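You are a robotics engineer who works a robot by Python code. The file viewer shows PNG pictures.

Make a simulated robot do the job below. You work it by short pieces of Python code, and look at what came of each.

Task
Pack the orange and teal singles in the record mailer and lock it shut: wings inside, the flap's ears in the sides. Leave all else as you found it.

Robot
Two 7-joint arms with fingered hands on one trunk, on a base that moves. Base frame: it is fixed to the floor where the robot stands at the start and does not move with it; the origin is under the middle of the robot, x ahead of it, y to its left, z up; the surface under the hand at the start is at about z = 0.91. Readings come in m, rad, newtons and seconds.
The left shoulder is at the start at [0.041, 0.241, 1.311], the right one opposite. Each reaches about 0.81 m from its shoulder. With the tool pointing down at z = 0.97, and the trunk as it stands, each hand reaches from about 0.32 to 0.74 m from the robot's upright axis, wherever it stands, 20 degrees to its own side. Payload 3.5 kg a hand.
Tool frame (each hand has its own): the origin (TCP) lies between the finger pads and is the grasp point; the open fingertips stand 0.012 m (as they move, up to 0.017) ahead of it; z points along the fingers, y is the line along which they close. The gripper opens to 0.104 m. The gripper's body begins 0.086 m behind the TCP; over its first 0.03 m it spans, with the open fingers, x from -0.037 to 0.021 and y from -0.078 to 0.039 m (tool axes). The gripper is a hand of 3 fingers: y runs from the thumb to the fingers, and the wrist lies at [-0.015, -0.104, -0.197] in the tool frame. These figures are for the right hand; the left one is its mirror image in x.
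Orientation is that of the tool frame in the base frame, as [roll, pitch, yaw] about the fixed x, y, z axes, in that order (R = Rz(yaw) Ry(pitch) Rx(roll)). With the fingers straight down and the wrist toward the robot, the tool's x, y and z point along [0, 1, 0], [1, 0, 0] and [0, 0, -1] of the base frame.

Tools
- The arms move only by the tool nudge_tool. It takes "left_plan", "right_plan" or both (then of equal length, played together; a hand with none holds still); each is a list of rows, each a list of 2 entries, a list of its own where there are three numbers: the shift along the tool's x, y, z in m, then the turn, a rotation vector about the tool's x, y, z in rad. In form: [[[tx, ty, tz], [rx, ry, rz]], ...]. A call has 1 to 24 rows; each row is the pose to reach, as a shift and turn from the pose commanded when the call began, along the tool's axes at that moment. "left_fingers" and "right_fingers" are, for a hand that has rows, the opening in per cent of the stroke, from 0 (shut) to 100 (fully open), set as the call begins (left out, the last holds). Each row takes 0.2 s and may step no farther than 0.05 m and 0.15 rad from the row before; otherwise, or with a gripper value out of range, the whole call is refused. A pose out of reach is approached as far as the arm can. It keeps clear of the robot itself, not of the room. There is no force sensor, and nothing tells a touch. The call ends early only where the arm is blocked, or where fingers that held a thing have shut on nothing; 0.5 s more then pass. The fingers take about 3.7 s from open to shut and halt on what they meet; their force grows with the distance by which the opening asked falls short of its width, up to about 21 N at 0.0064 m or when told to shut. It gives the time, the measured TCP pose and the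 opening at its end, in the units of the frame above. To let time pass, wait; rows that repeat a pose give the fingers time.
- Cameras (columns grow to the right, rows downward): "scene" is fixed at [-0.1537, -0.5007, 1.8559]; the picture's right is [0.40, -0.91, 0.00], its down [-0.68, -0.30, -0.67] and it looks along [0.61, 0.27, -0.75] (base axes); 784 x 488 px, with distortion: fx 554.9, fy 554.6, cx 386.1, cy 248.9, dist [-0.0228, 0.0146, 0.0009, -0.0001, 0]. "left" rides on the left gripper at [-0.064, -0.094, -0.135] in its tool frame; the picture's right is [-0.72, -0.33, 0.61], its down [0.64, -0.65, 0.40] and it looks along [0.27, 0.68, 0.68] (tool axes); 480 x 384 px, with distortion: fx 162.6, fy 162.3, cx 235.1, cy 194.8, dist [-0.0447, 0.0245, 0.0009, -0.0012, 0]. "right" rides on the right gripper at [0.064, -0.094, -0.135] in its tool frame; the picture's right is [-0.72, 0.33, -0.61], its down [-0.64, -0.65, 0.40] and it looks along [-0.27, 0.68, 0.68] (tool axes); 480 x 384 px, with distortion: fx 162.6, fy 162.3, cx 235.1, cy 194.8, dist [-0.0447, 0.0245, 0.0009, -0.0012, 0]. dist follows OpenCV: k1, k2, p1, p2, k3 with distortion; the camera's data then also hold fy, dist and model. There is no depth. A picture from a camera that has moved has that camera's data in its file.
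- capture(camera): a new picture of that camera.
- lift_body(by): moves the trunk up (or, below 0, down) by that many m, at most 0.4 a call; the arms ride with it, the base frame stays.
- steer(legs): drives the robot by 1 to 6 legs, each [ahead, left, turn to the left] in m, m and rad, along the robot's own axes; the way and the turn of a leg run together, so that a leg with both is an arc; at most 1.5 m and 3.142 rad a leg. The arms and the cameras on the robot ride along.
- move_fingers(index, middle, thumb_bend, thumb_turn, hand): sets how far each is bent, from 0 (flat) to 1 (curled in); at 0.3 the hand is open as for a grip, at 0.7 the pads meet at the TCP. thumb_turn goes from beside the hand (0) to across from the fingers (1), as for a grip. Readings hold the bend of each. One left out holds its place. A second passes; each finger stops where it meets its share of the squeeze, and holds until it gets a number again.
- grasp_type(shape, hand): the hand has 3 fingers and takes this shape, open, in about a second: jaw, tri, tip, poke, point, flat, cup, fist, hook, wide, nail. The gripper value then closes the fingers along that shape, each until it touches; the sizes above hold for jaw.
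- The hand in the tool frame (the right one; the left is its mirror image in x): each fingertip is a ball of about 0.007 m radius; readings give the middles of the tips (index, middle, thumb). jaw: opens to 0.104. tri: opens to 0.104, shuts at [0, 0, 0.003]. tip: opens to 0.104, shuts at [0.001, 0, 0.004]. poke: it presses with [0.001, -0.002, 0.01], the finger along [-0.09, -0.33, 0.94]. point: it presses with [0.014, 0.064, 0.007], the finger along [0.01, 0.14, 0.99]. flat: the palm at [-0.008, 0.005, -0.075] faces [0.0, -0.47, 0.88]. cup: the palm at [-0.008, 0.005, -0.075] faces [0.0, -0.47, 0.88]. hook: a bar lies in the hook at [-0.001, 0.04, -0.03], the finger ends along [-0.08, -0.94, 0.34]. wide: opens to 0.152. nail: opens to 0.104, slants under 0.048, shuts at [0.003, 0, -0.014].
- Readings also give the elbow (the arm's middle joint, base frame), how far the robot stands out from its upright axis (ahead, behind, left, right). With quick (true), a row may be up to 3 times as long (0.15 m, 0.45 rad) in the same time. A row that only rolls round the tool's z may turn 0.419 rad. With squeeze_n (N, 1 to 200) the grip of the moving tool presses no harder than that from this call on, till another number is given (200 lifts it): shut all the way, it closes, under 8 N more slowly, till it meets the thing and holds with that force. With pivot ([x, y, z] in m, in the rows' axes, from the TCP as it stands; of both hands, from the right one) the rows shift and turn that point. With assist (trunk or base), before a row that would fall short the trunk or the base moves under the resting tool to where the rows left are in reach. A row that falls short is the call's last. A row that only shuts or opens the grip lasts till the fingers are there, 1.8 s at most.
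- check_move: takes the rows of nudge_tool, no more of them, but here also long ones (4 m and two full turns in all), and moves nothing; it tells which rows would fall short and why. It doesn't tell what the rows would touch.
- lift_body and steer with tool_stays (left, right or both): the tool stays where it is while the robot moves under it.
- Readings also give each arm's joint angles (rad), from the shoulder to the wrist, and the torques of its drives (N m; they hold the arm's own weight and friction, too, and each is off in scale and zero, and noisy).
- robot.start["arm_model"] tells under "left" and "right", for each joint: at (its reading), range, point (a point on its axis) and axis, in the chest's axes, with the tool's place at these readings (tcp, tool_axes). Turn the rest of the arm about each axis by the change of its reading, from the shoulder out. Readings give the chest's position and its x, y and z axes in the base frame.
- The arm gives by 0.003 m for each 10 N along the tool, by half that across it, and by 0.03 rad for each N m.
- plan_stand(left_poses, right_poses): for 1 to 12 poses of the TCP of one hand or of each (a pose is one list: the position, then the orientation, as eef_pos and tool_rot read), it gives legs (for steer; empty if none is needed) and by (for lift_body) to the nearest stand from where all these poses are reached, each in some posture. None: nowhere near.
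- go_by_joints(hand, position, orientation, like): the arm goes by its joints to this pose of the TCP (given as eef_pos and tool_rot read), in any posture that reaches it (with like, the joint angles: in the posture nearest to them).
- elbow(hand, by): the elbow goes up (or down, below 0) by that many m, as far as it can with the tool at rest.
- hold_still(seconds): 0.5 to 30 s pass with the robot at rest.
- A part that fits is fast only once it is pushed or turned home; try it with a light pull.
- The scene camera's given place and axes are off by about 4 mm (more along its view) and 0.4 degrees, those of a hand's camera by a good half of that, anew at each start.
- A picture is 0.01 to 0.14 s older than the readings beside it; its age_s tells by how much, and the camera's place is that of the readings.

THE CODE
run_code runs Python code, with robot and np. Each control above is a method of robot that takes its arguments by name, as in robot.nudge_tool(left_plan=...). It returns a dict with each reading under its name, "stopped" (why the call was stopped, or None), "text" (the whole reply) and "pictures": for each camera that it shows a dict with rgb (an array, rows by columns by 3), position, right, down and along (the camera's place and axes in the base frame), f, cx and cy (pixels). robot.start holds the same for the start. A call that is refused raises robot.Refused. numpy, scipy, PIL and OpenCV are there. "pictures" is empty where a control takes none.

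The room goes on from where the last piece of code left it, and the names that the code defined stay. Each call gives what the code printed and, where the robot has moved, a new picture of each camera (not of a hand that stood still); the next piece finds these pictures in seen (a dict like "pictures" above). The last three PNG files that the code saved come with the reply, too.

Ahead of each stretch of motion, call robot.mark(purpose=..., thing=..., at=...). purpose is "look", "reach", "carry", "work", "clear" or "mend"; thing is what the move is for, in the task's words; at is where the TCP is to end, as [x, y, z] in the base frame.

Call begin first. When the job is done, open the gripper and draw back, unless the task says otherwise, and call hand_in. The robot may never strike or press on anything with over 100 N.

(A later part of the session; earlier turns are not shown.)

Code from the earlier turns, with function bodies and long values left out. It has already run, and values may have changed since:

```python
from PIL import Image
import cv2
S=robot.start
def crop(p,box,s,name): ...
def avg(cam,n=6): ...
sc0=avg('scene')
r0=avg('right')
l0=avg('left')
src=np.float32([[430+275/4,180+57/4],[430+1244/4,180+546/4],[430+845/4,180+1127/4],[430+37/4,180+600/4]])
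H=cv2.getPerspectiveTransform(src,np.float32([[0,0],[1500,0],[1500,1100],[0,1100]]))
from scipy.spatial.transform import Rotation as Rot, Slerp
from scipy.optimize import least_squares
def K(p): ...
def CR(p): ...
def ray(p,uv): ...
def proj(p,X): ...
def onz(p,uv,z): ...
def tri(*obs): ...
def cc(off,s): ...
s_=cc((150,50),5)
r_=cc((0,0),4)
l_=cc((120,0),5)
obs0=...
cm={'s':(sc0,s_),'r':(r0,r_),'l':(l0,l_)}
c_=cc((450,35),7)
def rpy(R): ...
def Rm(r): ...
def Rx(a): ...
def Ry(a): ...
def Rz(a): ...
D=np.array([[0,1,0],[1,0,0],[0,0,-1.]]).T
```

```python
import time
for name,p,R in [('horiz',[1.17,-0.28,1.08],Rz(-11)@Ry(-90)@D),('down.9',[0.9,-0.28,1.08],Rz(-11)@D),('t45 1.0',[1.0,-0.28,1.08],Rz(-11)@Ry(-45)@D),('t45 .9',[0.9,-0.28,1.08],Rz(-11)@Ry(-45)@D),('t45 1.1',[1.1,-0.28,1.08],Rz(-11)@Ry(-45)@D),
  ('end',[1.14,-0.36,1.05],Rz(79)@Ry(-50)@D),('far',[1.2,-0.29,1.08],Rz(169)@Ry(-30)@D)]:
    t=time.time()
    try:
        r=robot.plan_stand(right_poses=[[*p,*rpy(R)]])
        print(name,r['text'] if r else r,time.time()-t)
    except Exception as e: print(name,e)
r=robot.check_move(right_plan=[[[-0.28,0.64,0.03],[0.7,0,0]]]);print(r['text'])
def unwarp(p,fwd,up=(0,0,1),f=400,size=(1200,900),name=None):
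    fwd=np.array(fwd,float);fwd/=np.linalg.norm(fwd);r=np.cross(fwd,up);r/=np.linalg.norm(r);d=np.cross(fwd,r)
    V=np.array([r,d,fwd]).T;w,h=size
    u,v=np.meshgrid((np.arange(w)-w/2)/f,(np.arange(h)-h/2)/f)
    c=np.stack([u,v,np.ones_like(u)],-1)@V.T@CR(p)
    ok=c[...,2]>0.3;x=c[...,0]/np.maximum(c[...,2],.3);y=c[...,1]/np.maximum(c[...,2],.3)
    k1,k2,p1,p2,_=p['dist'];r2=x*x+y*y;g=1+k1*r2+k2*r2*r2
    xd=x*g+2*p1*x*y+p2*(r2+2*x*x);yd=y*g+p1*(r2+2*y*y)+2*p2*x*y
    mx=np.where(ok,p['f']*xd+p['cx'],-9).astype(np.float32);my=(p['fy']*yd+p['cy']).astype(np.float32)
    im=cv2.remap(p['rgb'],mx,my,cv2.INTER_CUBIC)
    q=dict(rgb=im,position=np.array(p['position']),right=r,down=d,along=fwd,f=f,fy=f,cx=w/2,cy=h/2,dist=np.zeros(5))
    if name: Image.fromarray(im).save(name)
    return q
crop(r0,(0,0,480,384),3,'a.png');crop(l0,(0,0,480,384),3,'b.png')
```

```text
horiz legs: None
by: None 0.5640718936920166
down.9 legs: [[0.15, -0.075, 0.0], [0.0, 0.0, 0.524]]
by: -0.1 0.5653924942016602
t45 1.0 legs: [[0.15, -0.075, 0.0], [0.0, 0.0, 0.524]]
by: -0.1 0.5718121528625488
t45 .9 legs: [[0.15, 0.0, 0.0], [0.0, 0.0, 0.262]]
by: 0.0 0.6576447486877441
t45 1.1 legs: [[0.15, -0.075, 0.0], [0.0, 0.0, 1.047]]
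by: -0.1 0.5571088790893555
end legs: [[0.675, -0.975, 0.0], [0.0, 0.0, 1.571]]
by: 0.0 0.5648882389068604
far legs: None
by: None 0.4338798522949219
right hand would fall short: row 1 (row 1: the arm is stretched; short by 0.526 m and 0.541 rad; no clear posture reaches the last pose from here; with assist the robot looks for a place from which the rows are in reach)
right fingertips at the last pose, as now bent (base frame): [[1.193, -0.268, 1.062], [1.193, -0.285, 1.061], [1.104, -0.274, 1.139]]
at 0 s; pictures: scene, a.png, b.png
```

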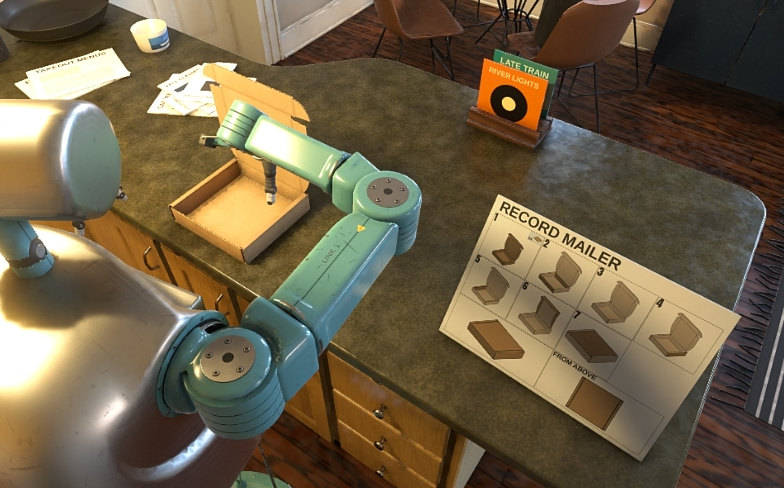

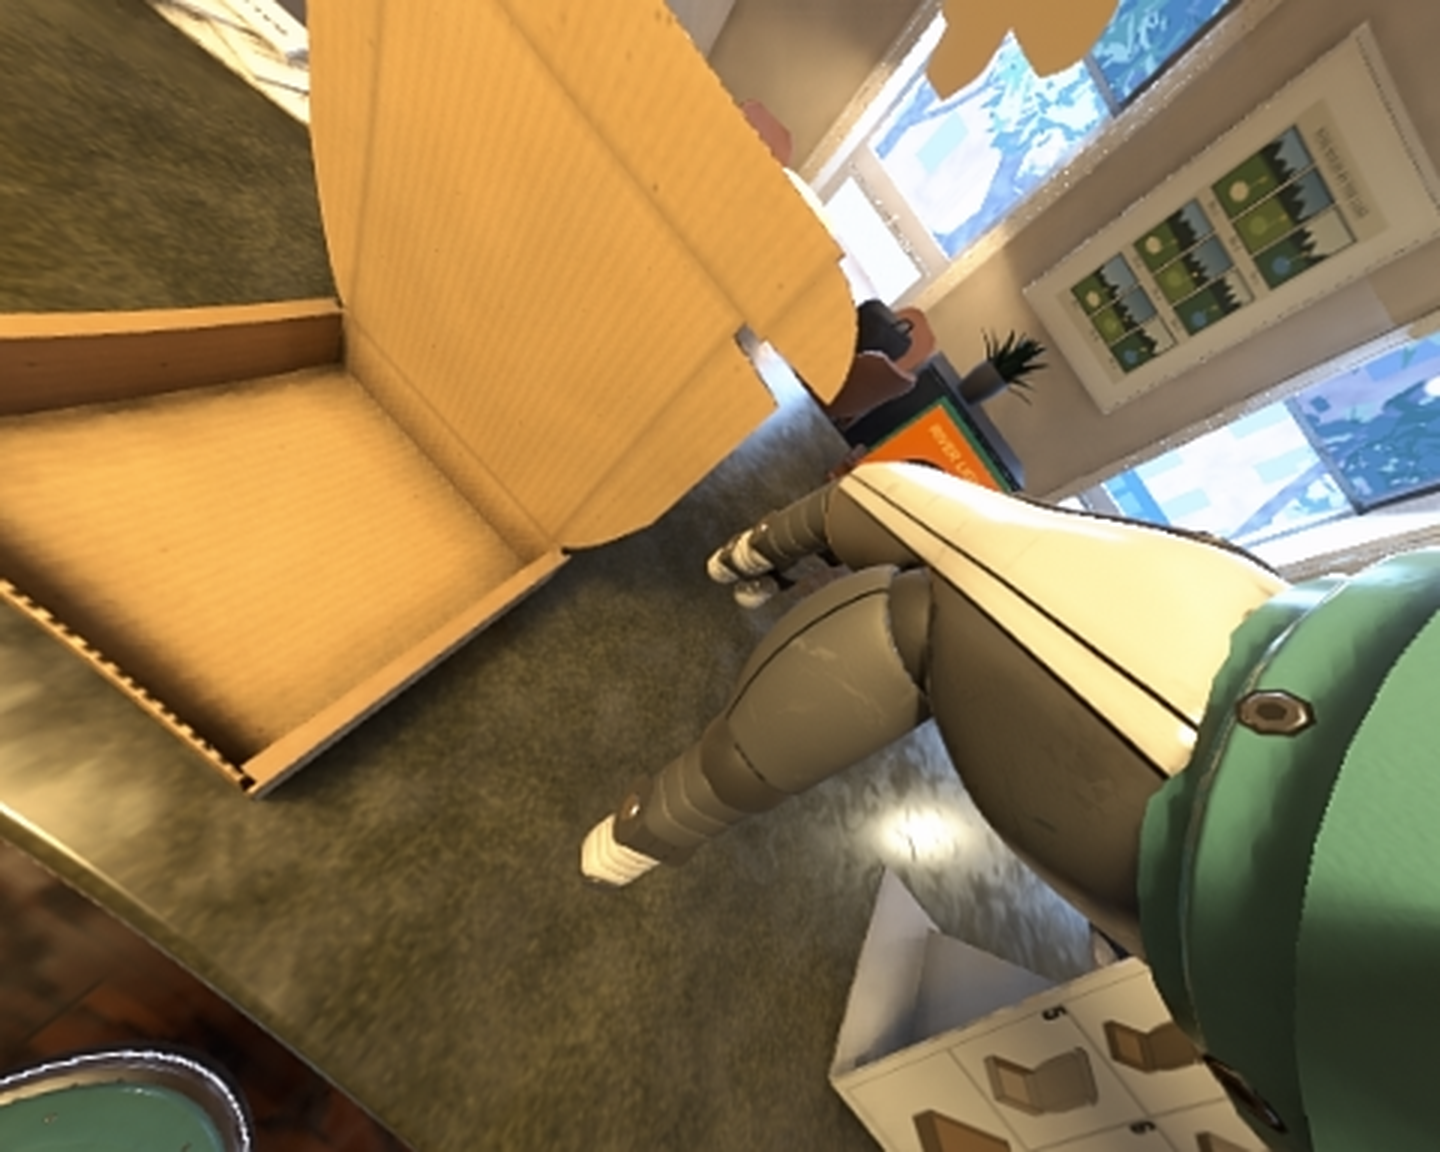

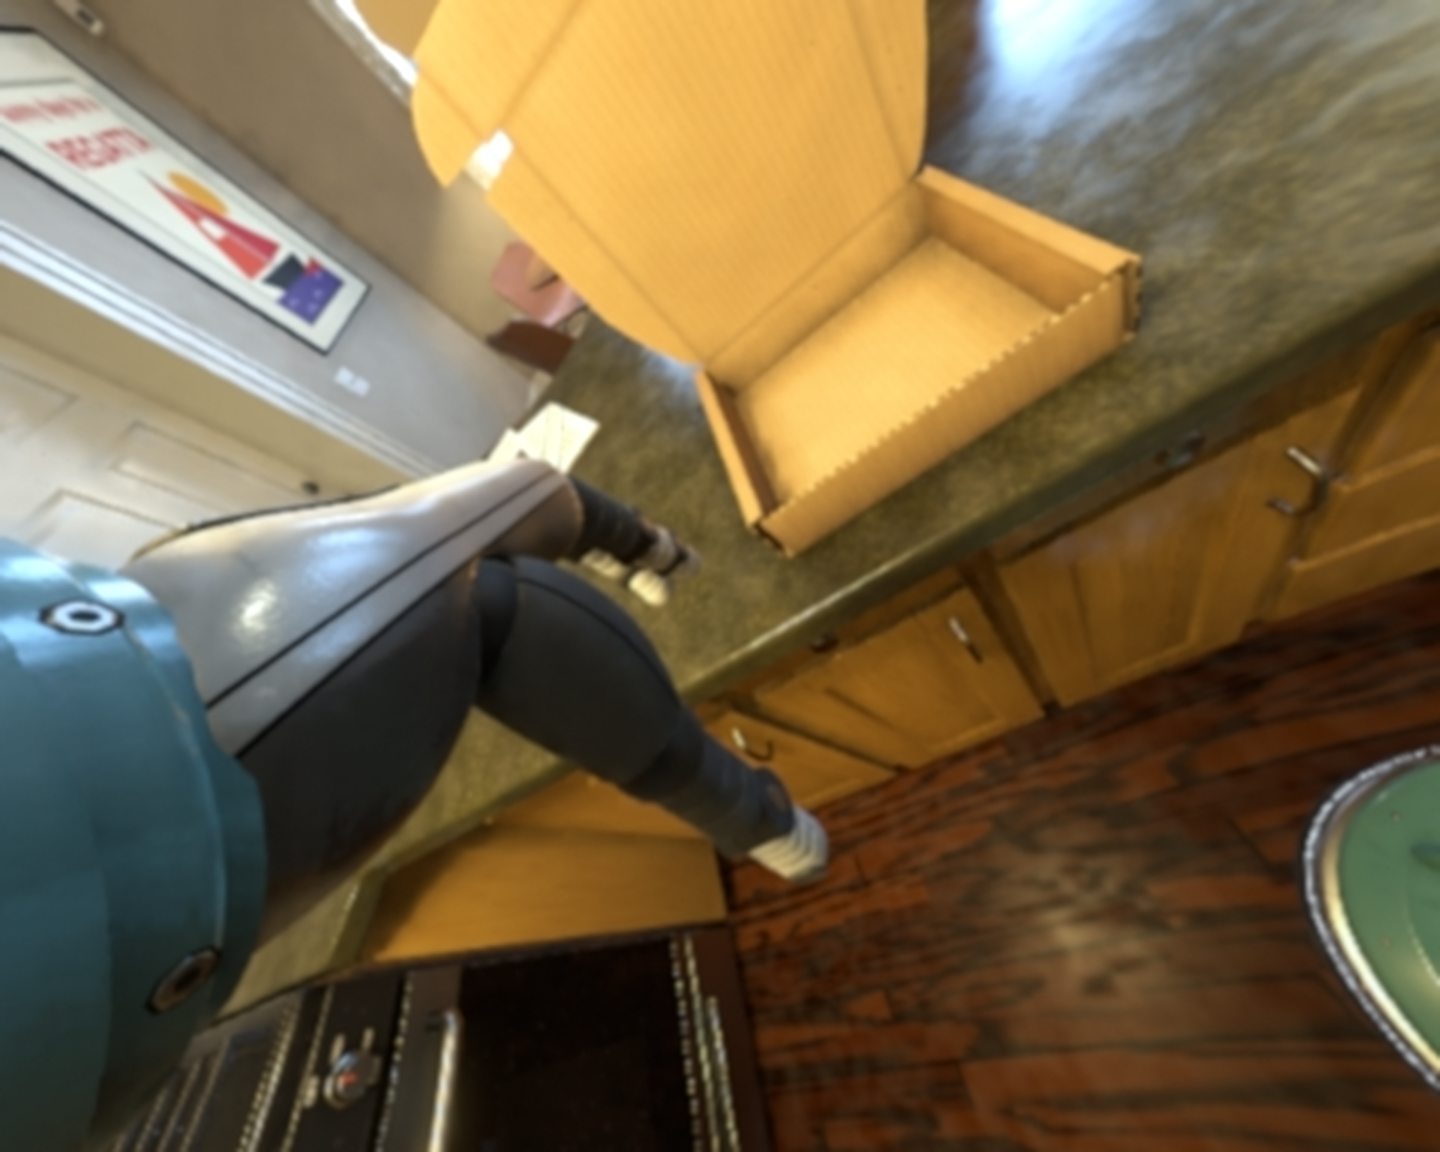

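```python
AM=S['arm_model']; st=dict(S); LOG=[]
def upd(r):
    for k,v in r.items():
        if k!='pictures': st[k]=v
    LOG.append({k:v for k,v in r.items() if k!='pictures'}); return r
def pose(h): return np.array(st[h+'_eef_pos'],float),Rm(st[h+'_tool_rot'])
def chest(): return np.array(st['chest position'],float),np.array(st['chest axes'],float).T
def fk(h,q):
    m=AM[h];R=np.eye(3);t=np.zeros(3);pts=[]
    for i in range(7):
        a=np.array(m['axis'][i]);a=a/np.linalg.norm(a);p=np.array(m['point'][i]);pts.append(R@p+t)
        Ri=cv2.Rodrigues(a*(q[i]-m['at'][i]))[0]
        t=t+R@(p-Ri@p);R=R@Ri
    T=np.array(m['tool_axes']).T;u,s,vt=np.linalg.svd(T)
    return R@np.array(m['tcp'])+t,R@u@vt,np.array(pts)
def ik(h,p,R,q0=None,ch=None,w=0.01):
    cp,cR=ch or chest();pc=cR.T@(np.array(p)-cp);Rc=cR.T@R
    rg=np.array(AM[h]['range']);q0=np.clip(np.array(st[h+'_joint angles'] if q0 is None else q0,float),rg[:,0]+.021,rg[:,1]-.021)
    def f(q):
        a,b,_=fk(h,q);return np.r_[a-pc,0.2*cv2.Rodrigues(b@Rc.T)[0].ravel(),w*0.1*(q-q0)]
    s=least_squares(f,q0,bounds=(rg[:,0]+.02,rg[:,1]-.02));e=s.fun
    return s.x,np.linalg.norm(e[:6]),fk(h,s.x)[2]@cR.T+cp
PSI=-11.0
def cw(u,v): return (Rz(PSI)@[u,v,0])[:2]
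def legs_to(targets,cur=None):
    x,y,a=cur or st['robot x, y, heading'];out=[]
    for X,Y,A in targets:
        A=np.radians(A);d=(A-a+np.pi)%(2*np.pi)-np.pi
        l=np.array([[np.cos(a),np.sin(a)],[-np.sin(a),np.cos(a)]])@[X-x,Y-y]
        V=np.eye(2) if abs(d)<1e-6 else np.array([[np.sin(d),-(1-np.cos(d))],[1-np.cos(d),np.sin(d)]])/d
        v=np.linalg.solve(V,l);out.append([float(v[0]),float(v[1]),float(d)]);x,y,a=X,Y,A
    return out
def show():
    for k in ['clock','stopped','robot x, y, heading','chest position','stands out']: print(k,st.get(k))
    for h in ('left','right'):
        print(h,st[h+'_eef_pos'],st[h+'_tool_rot'],'w',st[h+'_width'],st[h+'_shape'],st[h+'_bend'],'\n  tips',st[h+'_fingertips'],'\n  q',st[h+'_joint angles'],'elbow',st[h+'_elbow'])
# card's top corners: lie in the vertical planes through its bottom corners
a=onz(sc0,(439,330),0.915);b=onz(sc0,(641,461),0.915);e=(b-a)/np.linalg.norm(b-a)
for uv,q in (((498.5,194),a),((741,316),b)):
    o,d=ray(sc0,uv);X=o+d*((q-o)@e)/(d@e);print(Rz(11)@q,Rz(11)@X)
for uv in [(745,205+210),(783,440),(783,265)]: print('rug',Rz(11)@onz(sc0,uv,0))
for h,sg in (('left',1),('right',-1)):
  for x in (0.45,0.5,0.55):
    for y,z in ((0,1.09),(0,1.2),(0.2,1.2)):
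        q,e,pts=ik(h,[x,sg*y,z],D);print(h,x,y,z,q.round(2),round(e,4),pts[3].round(2))
```

```text
[ 0.5142 -0.2542  0.915 ] [ 0.6672 -0.2653  1.1753]
[ 0.4838 -0.6741  0.915 ] [ 0.6301 -0.6847  1.1802]
rug [ 1.382  -1.0766 -0.    ]
rug [ 1.3598 -1.2045  0.    ]
rug [ 2.223  -1.0646  0.    ]
left 0.45 0 1.09 [ 0.96  0.08 -0.96  1.92  0.28 -1.99  1.05] 0.0 [0.29 0.24 1.13]
left 0.45 0 1.2 [ 1.47  0.17 -1.11  1.88  0.83 -1.99  1.35] 0.0 [0.34 0.27 1.27]
left 0.45 0.2 1.2 [ 1.16  0.68 -0.66  2.19  0.9  -1.99  0.97] 0.0 [0.27 0.42 1.22]
left 0.5 0 1.09 [ 0.79 -0.15 -0.64  1.73 -0.07 -1.89  0.63] 0.0 [0.26 0.18 1.11]
left 0.5 0 1.2 [ 1.33  0.07 -0.92  1.69  0.58 -1.99  1.06] 0.0 [0.34 0.24 1.24]
left 0.5 0.2 1.2 [ 1.11  0.53 -0.55  1.98  0.72 -1.99  0.74] 0.0 [0.29 0.38 1.2 ]
left 0.55 0 1.09 [ 0.89 -0.18 -0.58  1.5  -0.05 -1.76  0.59] 0.0 [0.27 0.17 1.13]
left 0.55 0 1.2 [ 1.16 -0.21 -0.54  1.46  0.07 -1.95  0.6 ] 0.0 [0.31 0.16 1.2 ]
left 0.55 0.2 1.2 [ 1.07  0.29 -0.36  1.76  0.43 -1.99  0.44] 0.0 [0.3  0.32 1.18]
right 0.45 0 1.09 [ 1.54  0.28 -1.56  1.92  0.84 -1.63  1.62] 0.0 [ 0.34 -0.29  1.28]
right 0.45 0 1.2 [ 1.73  0.26 -1.38  1.88  1.07 -1.76  1.53] 0.0 [ 0.34 -0.29  1.34]
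right 0.45 0.2 1.2 [ 1.7   0.94 -1.33  2.19  1.17 -1.57  1.21] 0.0 [ 0.24 -0.47  1.33]
right 0.5 0 1.09 [ 1.54  0.26 -1.54  1.73  0.84 -1.53  1.48] 0.0 [ 0.34 -0.29  1.28]
right 0.5 0 1.2 [ 1.71  0.23 -1.38  1.69  1.03 -1.67  1.37] 0.0 [ 0.34 -0.28  1.34]
right 0.5 0.2 1.2 [ 1.69  0.86 -1.35  1.98  1.14 -1.51  1.1 ] 0.0 [ 0.26 -0.45  1.33]
right 0.55 0 1.09 [ 1.55  0.21 -1.54  1.5   0.87 -1.41  1.34] 0.0 [ 0.34 -0.27  1.29]
right 0.55 0 1.2 [ 1.73  0.19 -1.41  1.46  1.03 -1.55  1.23] 0.0 [ 0.34 -0.27  1.34]
right 0.55 0.2 1.2 [ 1.69  0.76 -1.36  1.76  1.12 -1.45  0.98] 0.0 [ 0.28 -0.43  1.33]
at 0 s; pictures: none, as the robot has not moved
```

```python
robot.mark(purpose="reach",thing="orange and teal singles",at=[1.21,-0.296,1.095])
L=legs_to([(*cw(-0.13,-0.25),-90+PSI)]);print(L)
r=upd(robot.steer(legs=L));show()
r1=avg('right',2);l1=avg('left',2)
f=Rz(-101)@[1,0,-0.5]
unwarp(r1,f,f=330,name='a.png');unwarp(l1,f,f=330,name='b.png')
```

```text
[[0.0656300147348067, -0.31026088299318316, -1.7607825445142729]]
clock 8.2
stopped stopped in leg 1: the robot was blocked (the scanner: something stands in an arm's way); the commanded pose is now the measured one
robot x, y, heading [-0.1087, -0.1948, -1.391]
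chest position [-0.1031, -0.2199, 1.3113]
stands out [0.587, 0.24, 0.534, 0.335]
left [0.3018, -0.4679, 1.0547] [3.141, 0.0, 0.177] w 0.1036 jaw [0.3, 0.3, 0.3, 0.97] 
  tips [[-0.0052, 0.0579, 0.0033], [0.0113, 0.058, 0.0036], [-0.0007, -0.0594, 0.0024]] 
  q [-0.195, 0.768, 0.414, 2.498, 0.791, -1.602, 0.393] elbow [0.3469, -0.1329, 1.103]
right [-0.011, -0.6998, 1.1322] [3.141, 0.001, 0.177] w 0.1034 jaw [0.3, 0.3, 0.3, 0.97] 
  tips [[0.0064, 0.0584, 0.0035], [-0.0105, 0.0592, 0.0042], [0.0, -0.0585, 0.0026]] 
  q [1.618, 0.225, -1.496, 1.665, 0.929, -1.55, 1.422] elbow [-0.3238, -0.5832, 1.3074]
at 8 s; pictures: scene, right, left, a.png, b.png
```

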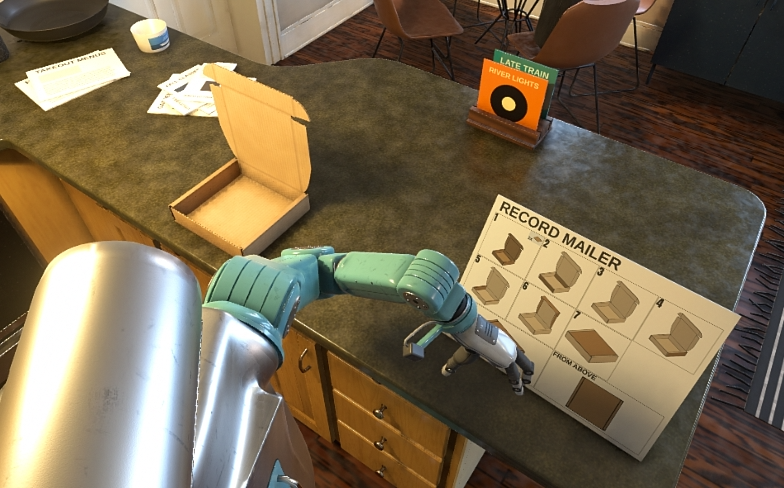

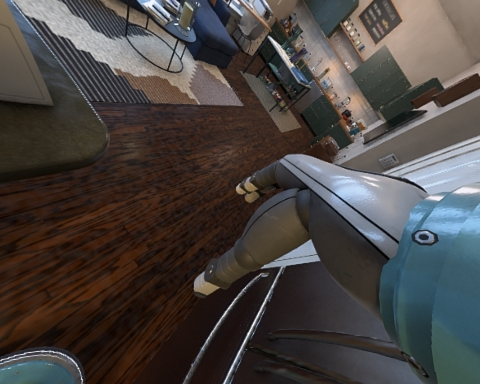

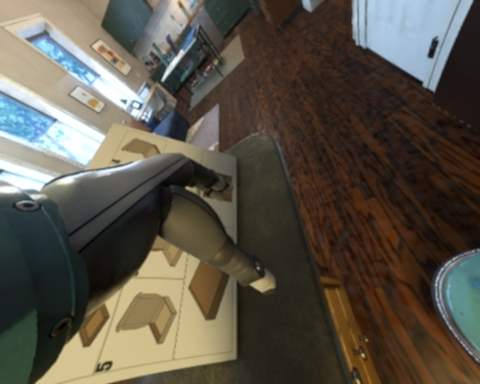

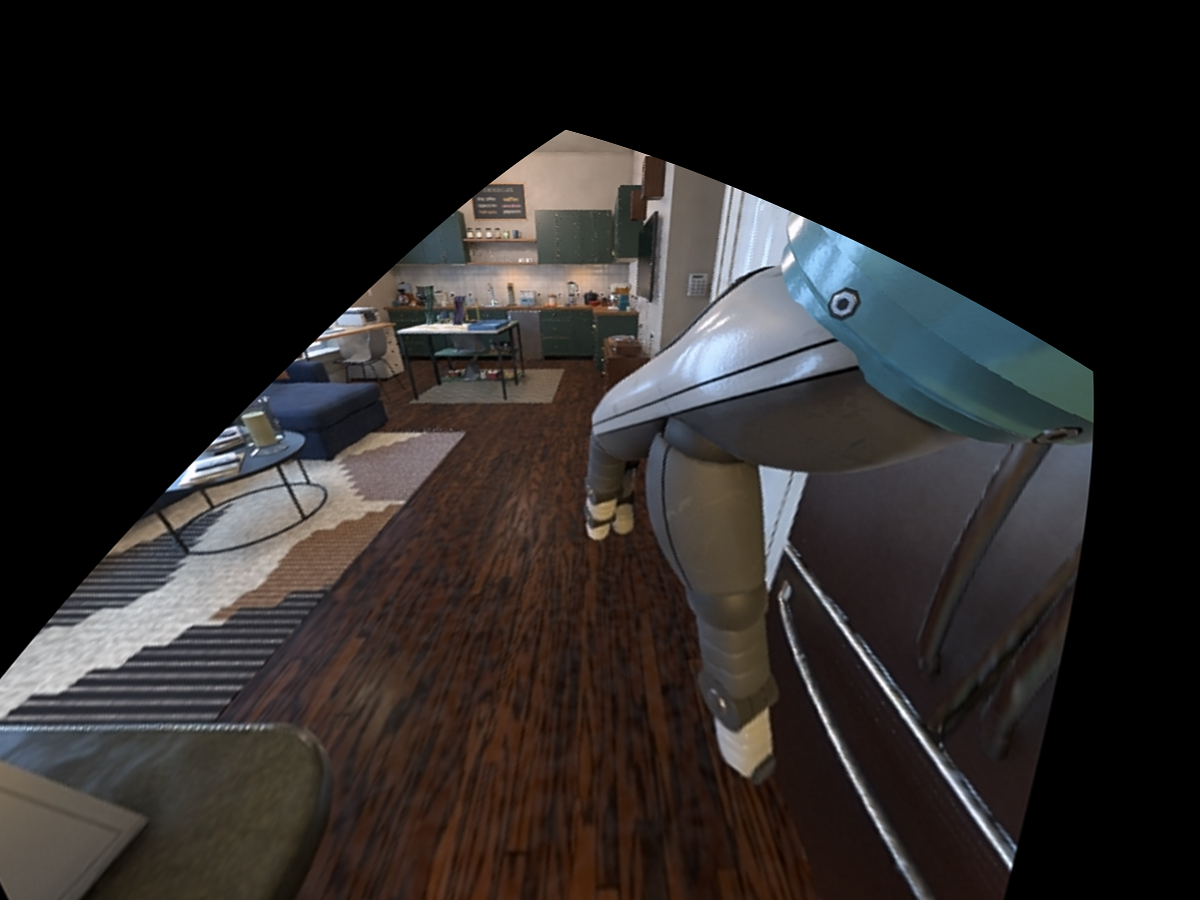

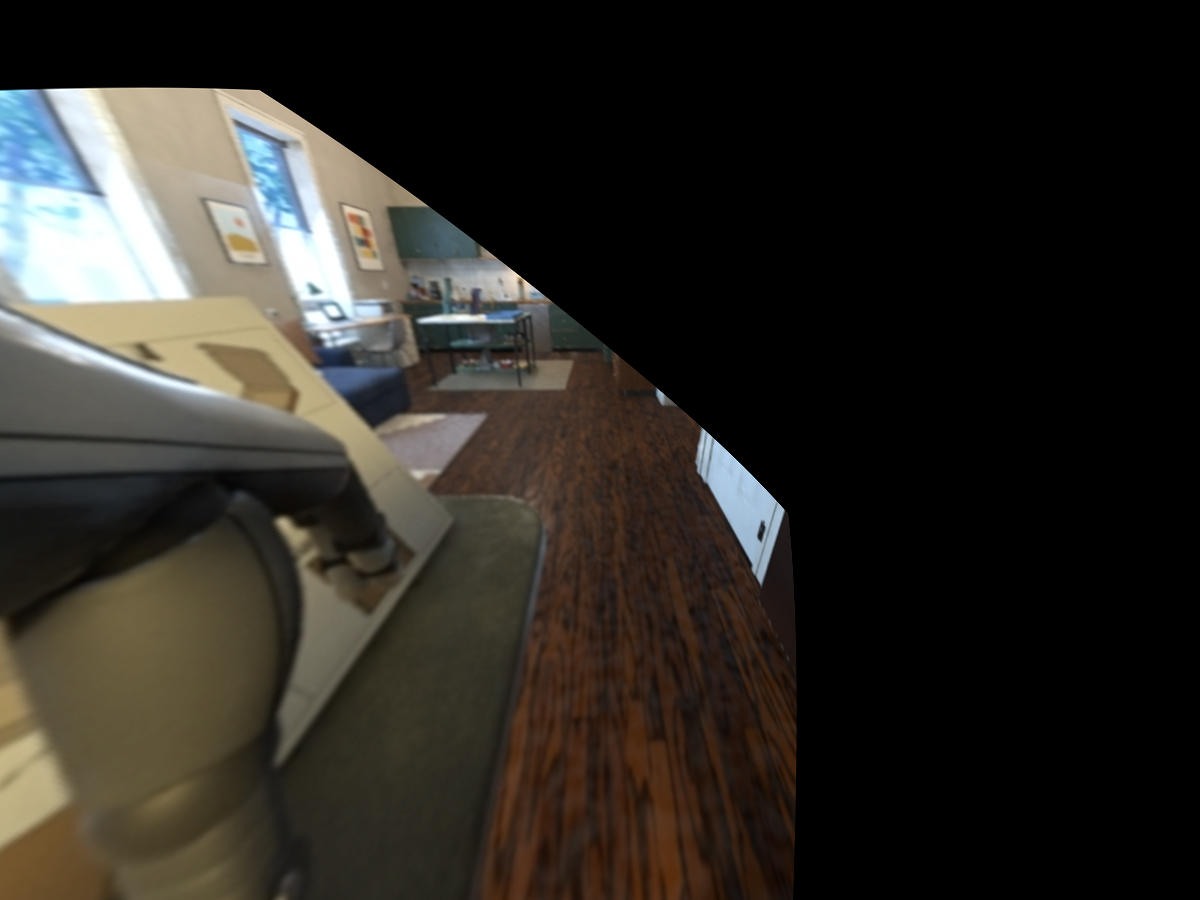

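```python
print(r['text'][:400])
sc1=avg('scene')
def topview(p,z,ur,vr,res=0.005):
    us=np.arange(ur[1],ur[0],-res);vs=np.arange(vr[1],vr[0],-res)
    V,U=np.meshgrid(vs,us);X=np.stack([U,V,np.full_like(U,z)],-1)@Rz(PSI).T
    c=(X-p['position'])@CR(p);ok=c[...,2]>0.35*np.linalg.norm(c,axis=-1)
    uv=proj(p,X.reshape(-1,3)).reshape(*U.shape,2).astype(np.float32);uv[~ok]=-9
    im=cv2.remap(p['rgb'],uv[...,0],uv[...,1],cv2.INTER_CUBIC);im=(255*(im/255.)**0.6).astype(np.uint8)
    for u in np.arange(np.ceil(ur[0]*2)/2,ur[1],0.5):
        y=int((ur[1]-u)/res);cv2.line(im,(0,y),(im.shape[1],y),(0,255,255),1);cv2.putText(im,'u%.1f'%u,(2,y-3),0,0.5,(255,255,0),1)
    for v in np.arange(np.ceil(vr[0]*2)/2,vr[1],0.5):
        x=int((vr[1]-v)/res);cv2.line(im,(x,0),(x,im.shape[0]),(0,255,255),1);cv2.putText(im,'v%.1f'%v,(x+2,14),0,0.5,(255,255,0),1)
    return im
Image.fromarray(topview(r1,0,(-1.2,3),(-4,0.6),0.004)).save('a.png')
Image.fromarray(topview(l1,0,(-1.2,3),(-4,0.6),0.004)).save('b.png')
q=unwarp(r1,Rz(PSI)@[-1,-0.8,-0.7],f=450);Image.fromarray((255*(q['rgb']/255.)**0.6).astype(np.uint8)).save('c.png')
for k in ['left_elbow','right_elbow','left_eef_pos','right_eef_pos','chest position']: print(k,Rz(11)@st[k])
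print(Rz(11)@r1['position'])
```

```text
clock: 8.2
left_eef_pos: [0.3018, -0.4679, 1.0547]
left_tool_rot: [3.141, 0.0, 0.177]
left_width: 0.1036
left_shape: jaw
left_bend: [0.3, 0.3, 0.3, 0.97]
left_fingertips: [[-0.0052, 0.0579, 0.0033], [0.0113, 0.058, 0.0036], [-0.0007, -0.0594, 0.0024]]
left_joint angles: [-0.195, 0.768, 0.414, 2.498, 0.791, -1.602, 0.393]
left_joint torques: [3.51, 6.56, 3.16, 1.5, -0.14, 0.36, 0.1]
left_elbow: [0.
left_elbow [ 0.3659 -0.0643  1.103 ]
right_elbow [-0.2066 -0.6343  1.3074]
left_eef_pos [ 0.3855 -0.4017  1.0547]
right_eef_pos [ 0.1227 -0.689   1.1322]
chest position [-0.0592 -0.2355  1.3113]
[ 0.1481 -0.579   1.2666]
at 8 s; pictures: a.png, b.png, c.png
```

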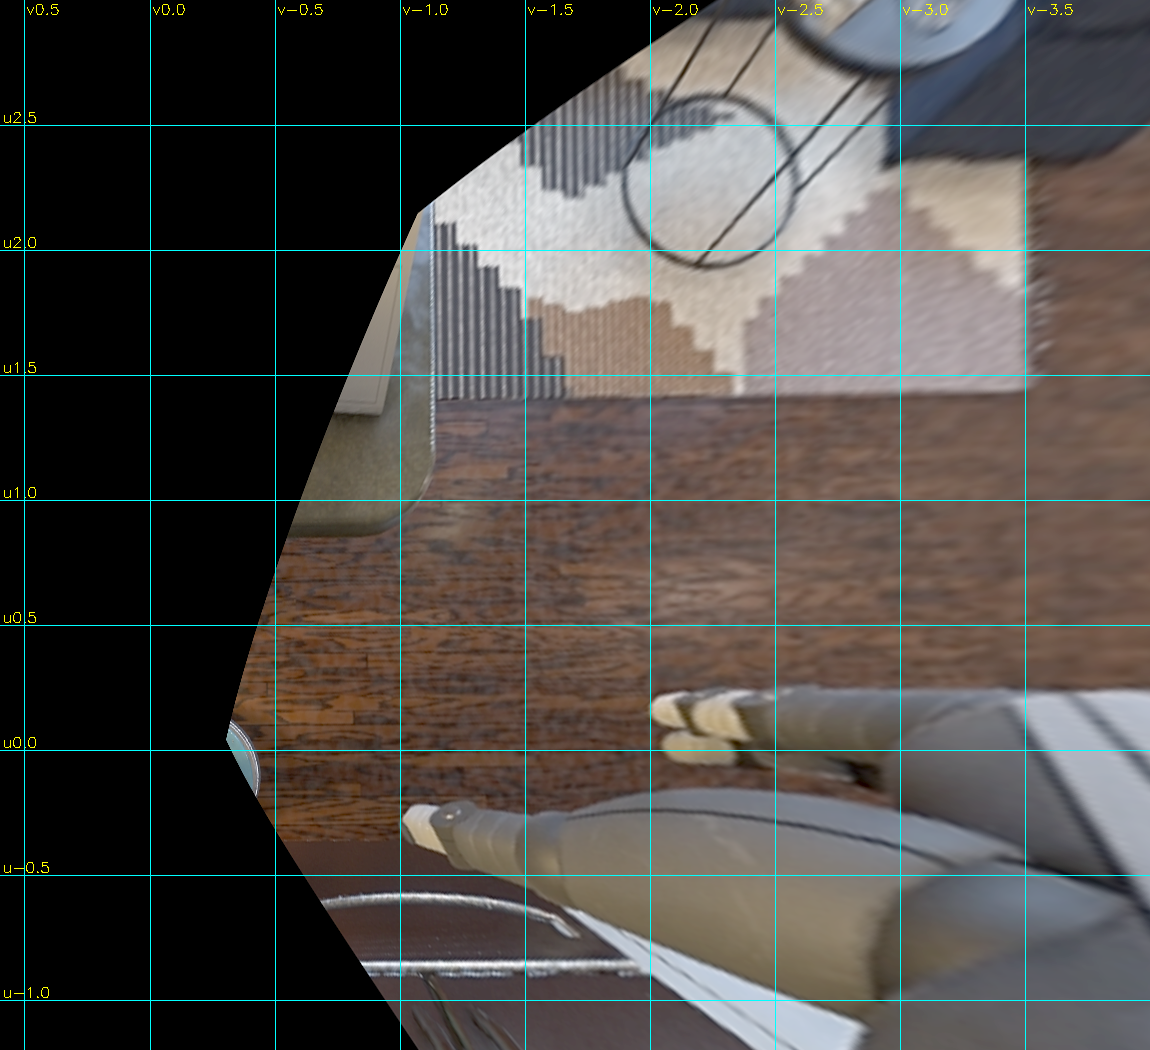

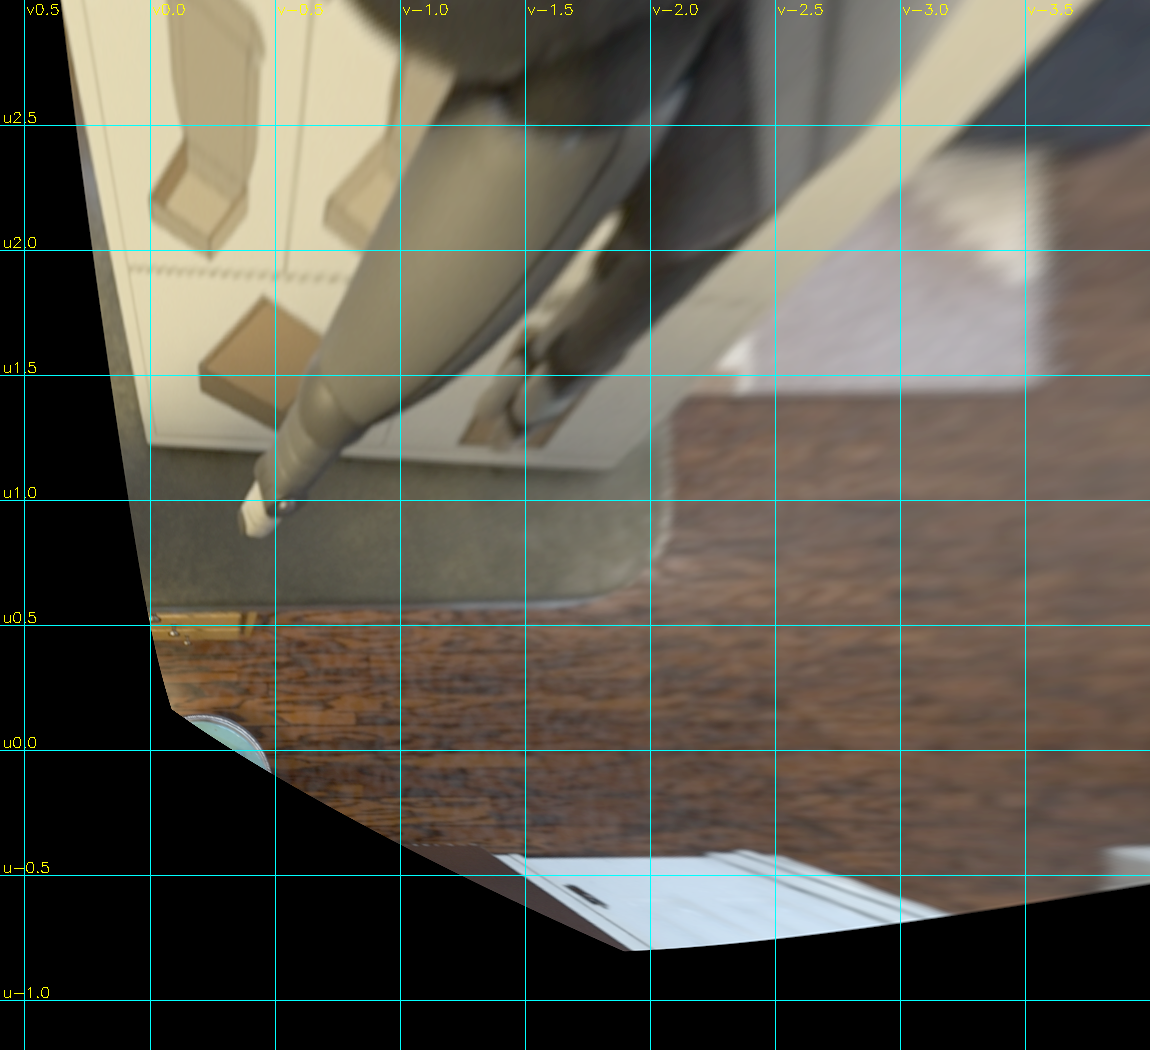

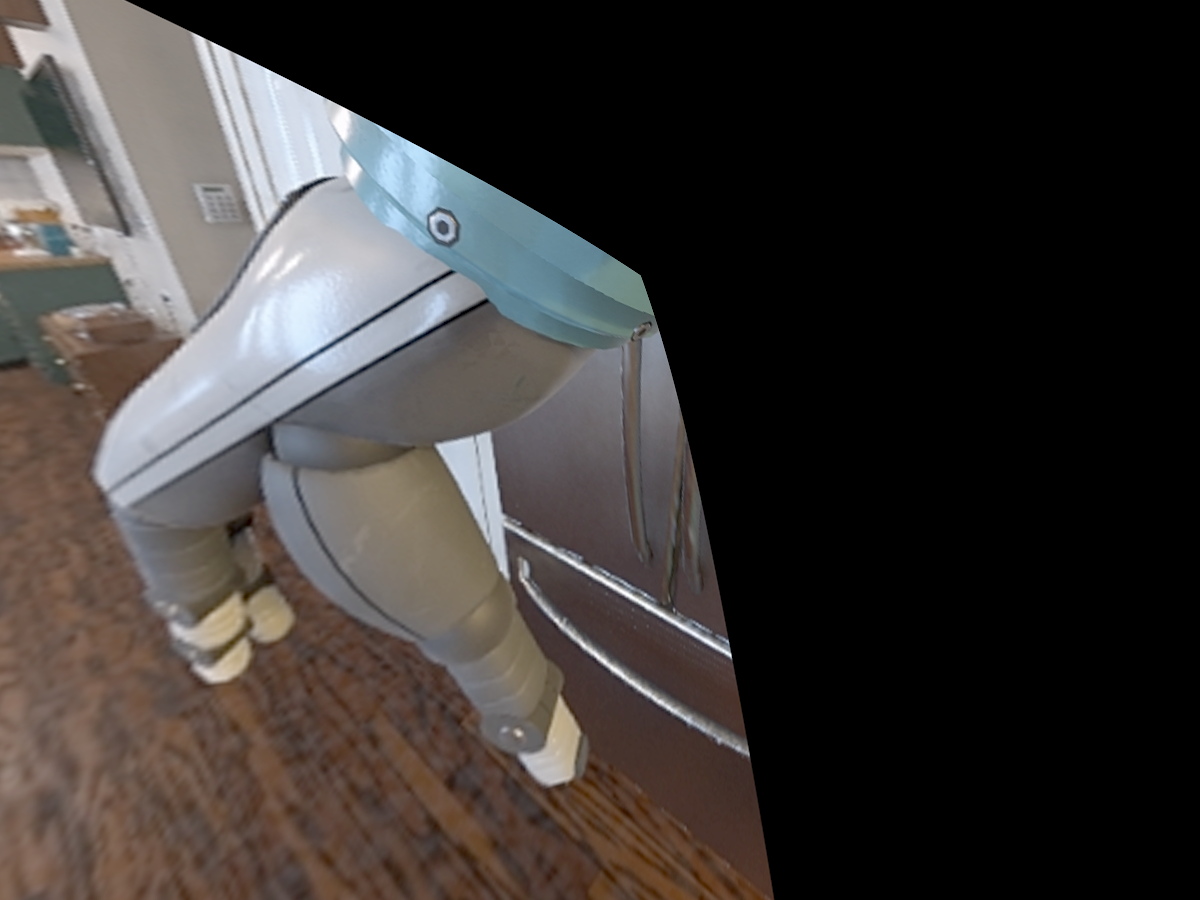

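```python
CMD={h:pose(h) for h in ('left','right')}
def sync():
    for h in ('left','right'): CMD[h]=pose(h)
def rob(p,R):
    x,y,a=st['robot x, y, heading'];Q=Rz(np.degrees(a));return Q@np.array(p,float)+[x,y,0],Q@R
def rv(R): return Rot.from_matrix(R).as_rotvec()
def interp(a,b,t): return a[0]+(b[0]-a[0])*t, a[1]@Rot.from_rotvec(rv(a[1].T@b[1])*t).as_matrix()
def cost(a,b,ds,da): return max(np.linalg.norm(b[0]-a[0])/ds,np.linalg.norm(rv(a[1].T@b[1]))/da)
def dense(L=None,R=None,ds=0.03,da=0.11):
    W={h:[CMD[h]]+[(np.array(p,float),M) for p,M in w] for h,w in (('left',L),('right',R)) if w}
    m=len(next(iter(W.values())));out={h:[] for h in W}
    for i in range(m-1):
        d=ds[i] if hasattr(ds,'__len__') else ds
        n=max(1,int(np.ceil(max(cost(w[i],w[i+1],d,da) for w in W.values())-1e-6)))
        for h,w in W.items(): out[h]+=[interp(w[i],w[i+1],(k+1)/n) for k in range(n)]
    return out
def rows(h,ps):
    p0,R0=CMD[h];return [[(R0.T@(p-p0)).tolist(),rv(R0.T@M).tolist()] for p,M in ps]
def check(out):
    n=len(next(iter(out.values())));idx=np.unique(np.linspace(0,n-1,min(n,24)).round().astype(int))
    t=robot.check_move(**{h+'_plan':rows(h,[v[i] for i in idx]) for h,v in out.items()})['text'];print(n,'rows;',t);return 'fall short' not in t
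def play(out,lf=None,rf=None,**kw):
    n=len(next(iter(out.values())));m=int(np.ceil(n/np.ceil(n/24)))
    for i in range(0,n,m):
        a={h+'_plan':rows(h,v[i:i+m]) for h,v in out.items()}
        if i==0:
            if lf is not None:a['left_fingers']=lf
            if rf is not None:a['right_fingers']=rf
        r=upd(robot.nudge_tool(**a,**kw))
        for h,v in out.items(): CMD[h]=v[min(i+m,n)-1]
        if r['stopped']: print('STOPPED',r['stopped']);sync();return r
        bad=False
        for h in out:
            p,M=pose(h);e=p-CMD[h][0];ea=np.linalg.norm(rv(M.T@CMD[h][1]))
            print(h,'err mm',(e*1000).round(1),'rad',round(ea,3),'w',st[h+'_width'])
            bad|=np.linalg.norm(e)>0.015
        if bad: print(r['text'][-500:]);return r
    return r
def sim(out):
    for h,v in out.items():
        q=None
        for i,(p,M) in enumerate(v):
            q,e,pts=ik(h,p,M,q)
            if e>1e-3 or i==len(v)-1: print(h,i,q.round(2),round(e,4),'elbow',pts[3].round(3),'chest-rel',(chest()[1].T@(pts[3]-chest()[0])).round(3))
o=dense(L=[rob([0.52,0.2,1.22],Ry(-40)@D)],R=[rob([0.50,0.0,1.18],D)])
sim(o);check(o)
```

```text
left 0 [-0.1   0.8   0.33  2.49  0.77 -1.59  0.45] 0.0065 elbow [ 0.355 -0.153  1.105] chest-rel [ 0.027  0.463 -0.205]
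left 1 [-0.    0.84  0.24  2.49  0.74 -1.57  0.52] 0.01 elbow [ 0.365 -0.173  1.112] chest-rel [ 0.047  0.469 -0.197]
left 2 [ 0.1   0.89  0.12  2.49  0.7  -1.53  0.62] 0.0121 elbow [ 0.377 -0.192  1.125] chest-rel [ 0.067  0.477 -0.183]
left 3 [ 0.23  0.96 -0.03  2.49  0.65 -1.49  0.73] 0.0125 elbow [ 0.39  -0.21   1.143] chest-rel [ 0.087  0.487 -0.163]
left 4 [ 0.38  1.01 -0.21  2.49  0.58 -1.46  0.85] 0.0113 elbow [ 0.4   -0.23   1.162] chest-rel [ 0.107  0.493 -0.143]
left 5 [ 0.53  1.02 -0.38  2.49  0.49 -1.45  0.93] 0.0082 elbow [ 0.402 -0.251  1.173] chest-rel [ 0.127  0.492 -0.131]
left 6 [ 0.62  0.97 -0.48  2.49  0.38 -1.47  0.96] 0.003 elbow [ 0.395 -0.272  1.17 ] chest-rel [ 0.147  0.481 -0.133]
left 9 [ 0.77  0.72 -0.61  2.39  0.1  -1.48  0.89] 0.0 elbow [ 0.351 -0.336  1.146] chest-rel [ 0.203  0.426 -0.154]
right 9 [ 1.66  0.24 -1.39  1.72  0.99 -1.66  1.4 ] 0.0 elbow [-0.328 -0.584  1.326] chest-rel [ 0.318 -0.285  0.033]
10 rows; left hand would fall short: row 2, 3, 4, 5, 6, 7 (row 2: joint 4 at its end (1 is at the shoulder); short by 0.029 m and 0.07 rad; another posture of the arm reaches the last pose; with assist the robot looks for a place from which the rows are in reach)
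left fingertips at the last pose, as now bent (base frame): [[0.184, -0.718, 1.255], [0.2, -0.716, 1.255], [0.173, -0.628, 1.181]]
right fingertips at the last pose, as now bent (base frame): [[-0.003, -0.743, 1.177], [-0.02, -0.747, 1.176], [-0.03, -0.629, 1.178]]
at 8 s; pictures: scene
```

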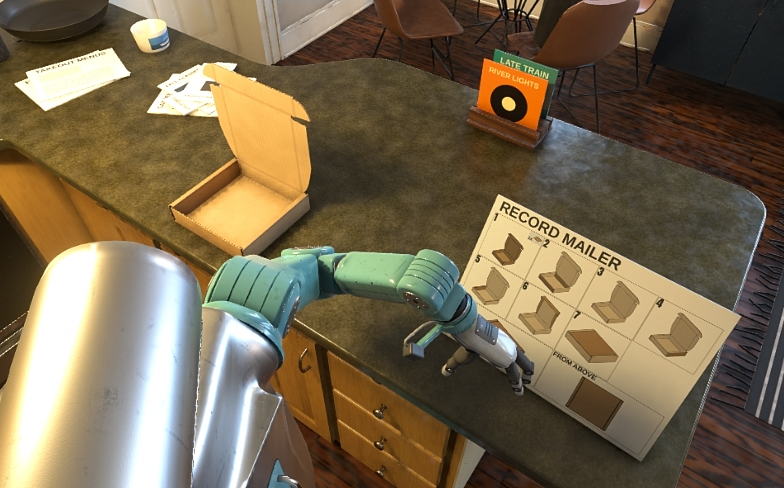

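```python
o=dense(L=[rob([0.45,0.29,1.10],Ry(-8)@D),rob([0.58,0.22,1.20],Ry(-25)@D)])
sim(o)
if check(o):
    robot.mark(purpose="reach",thing="orange and teal singles",at=o['left'][-1][0].tolist())
    r=play(o,lf=45);show()
```

```text
left 10 [ 0.87  0.52 -0.44  2.03  0.32 -1.53  0.59] 0.0 elbow [ 0.313 -0.38   1.144] chest-rel [ 0.24   0.381 -0.153]
11 rows; every row is in reach
left fingertips at the last pose, as now bent (base frame): [[0.215, -0.781, 1.222], [0.232, -0.779, 1.222], [0.202, -0.675, 1.174]]
left err mm [-1.5 -2.6  2. ] rad 0.005 w 0.0474
clock 10.9
stopped None
robot x, y, heading [-0.1087, -0.1948, -1.391]
chest position [-0.1029, -0.2196, 1.3113]
stands out [0.624, 0.24, 0.44, 0.334]
left [0.21, -0.7287, 1.202] [2.709, -0.001, 0.183] w 0.0474 jaw [0.52, 0.52, 0.52, 1.0] 
  tips [[-0.0065, 0.0301, 0.0037], [0.0105, 0.0307, 0.0042], [0.0003, -0.0302, 0.0026]] 
  q [0.859, 0.476, -0.407, 2.011, 0.297, -1.552, 0.543] elbow [0.3012, -0.3857, 1.1365]
right [-0.0108, -0.6996, 1.1323] [3.141, 0.001, 0.177] w 0.1034 jaw [0.3, 0.3, 0.3, 0.97] 
  tips [[0.0064, 0.0584, 0.0035], [-0.0105, 0.0592, 0.0042], [0.0, -0.0585, 0.0026]] 
  q [1.618, 0.225, -1.496, 1.665, 0.929, -1.55, 1.422] elbow [-0.3238, -0.5832, 1.3074]
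at 11 s; pictures: scene, left
```

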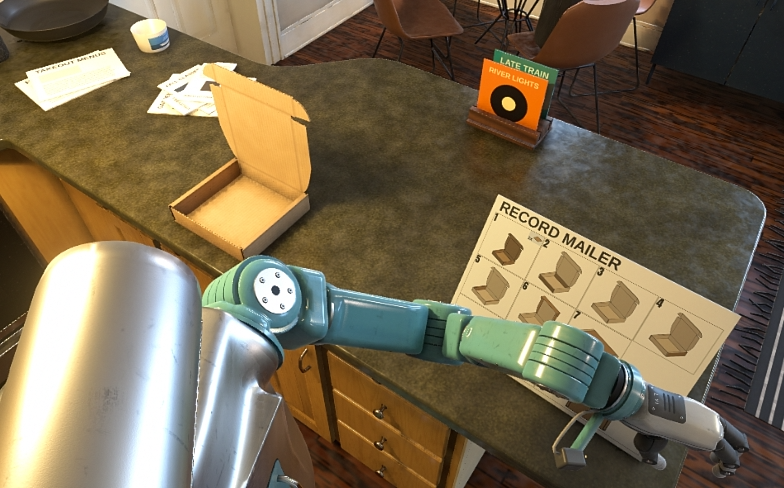

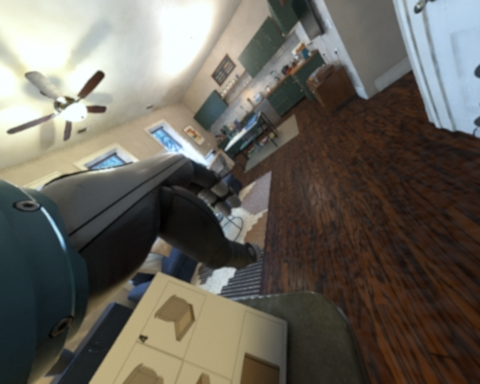

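```python
robot.mark(purpose="reach",thing="orange and teal singles",at=[1.21,-0.296,1.095])
T=[(0.03,-0.40,-69),(0.03,-0.85,-69),(0.62,-1.30,0),(1.3,-1.30,0),(1.88,-0.85,80)]
L=legs_to([(*cw(u,v),a+PSI) for u,v,a in T]);print(np.array(L))
r=upd(robot.steer(legs=L));sync();show()
print(Rz(11)@[*st['robot x, y, heading'][:2],0],np.degrees(st['robot x, y, heading'][2])+11)
r2=avg('right',2);l2=avg('left',2)
Image.fromarray(np.hstack([topview(r2,0,(0.8,3.2),(-1.2,1.2),0.004),topview(l2,0,(0.8,3.2),(-1.2,1.2),0.004)])).save('a.png')
```

```text
[[ 0.2113  0.025  -0.0053]
 [ 0.4201 -0.1613  0.    ]
 [ 0.7879 -0.039   1.2043]
 [ 0.68   -0.      0.    ]
 [ 0.7967 -0.0305  1.3963]]
clock 26.0
stopped None
robot x, y, heading [1.6937, -1.2287, 1.163]
chest position [1.705, -1.2129, 1.3108]
stands out [0.623, 0.24, 0.44, 0.334]
left [1.7246, -0.6136, 1.2018] [2.71, -0.001, 2.74] w 0.0474 jaw [0.52, 0.52, 0.52, 1.0] 
  tips [[-0.0065, 0.0301, 0.0037], [0.0105, 0.0307, 0.0042], [0.0003, -0.0302, 0.0026]] 
  q [0.859, 0.478, -0.407, 2.012, 0.298, -1.552, 0.543] elbow [1.4592, -0.8471, 1.1402]
right [1.8926, -0.7579, 1.133] [3.142, 0.0, 2.734] w 0.1037 jaw [0.3, 0.3, 0.3, 0.97] 
  tips [[0.0064, 0.0584, 0.0035], [-0.0105, 0.0592, 0.0042], [0.0, -0.0585, 0.0026]] 
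  q [1.618, 0.225, -1.496, 1.665, 0.929, -1.55, 1.422] elbow [2.0878, -1.0267, 1.3104]
[ 1.897 -0.883  0.   ] 77.63499157371474
at 26 s; pictures: scene, right, left, a.png
```

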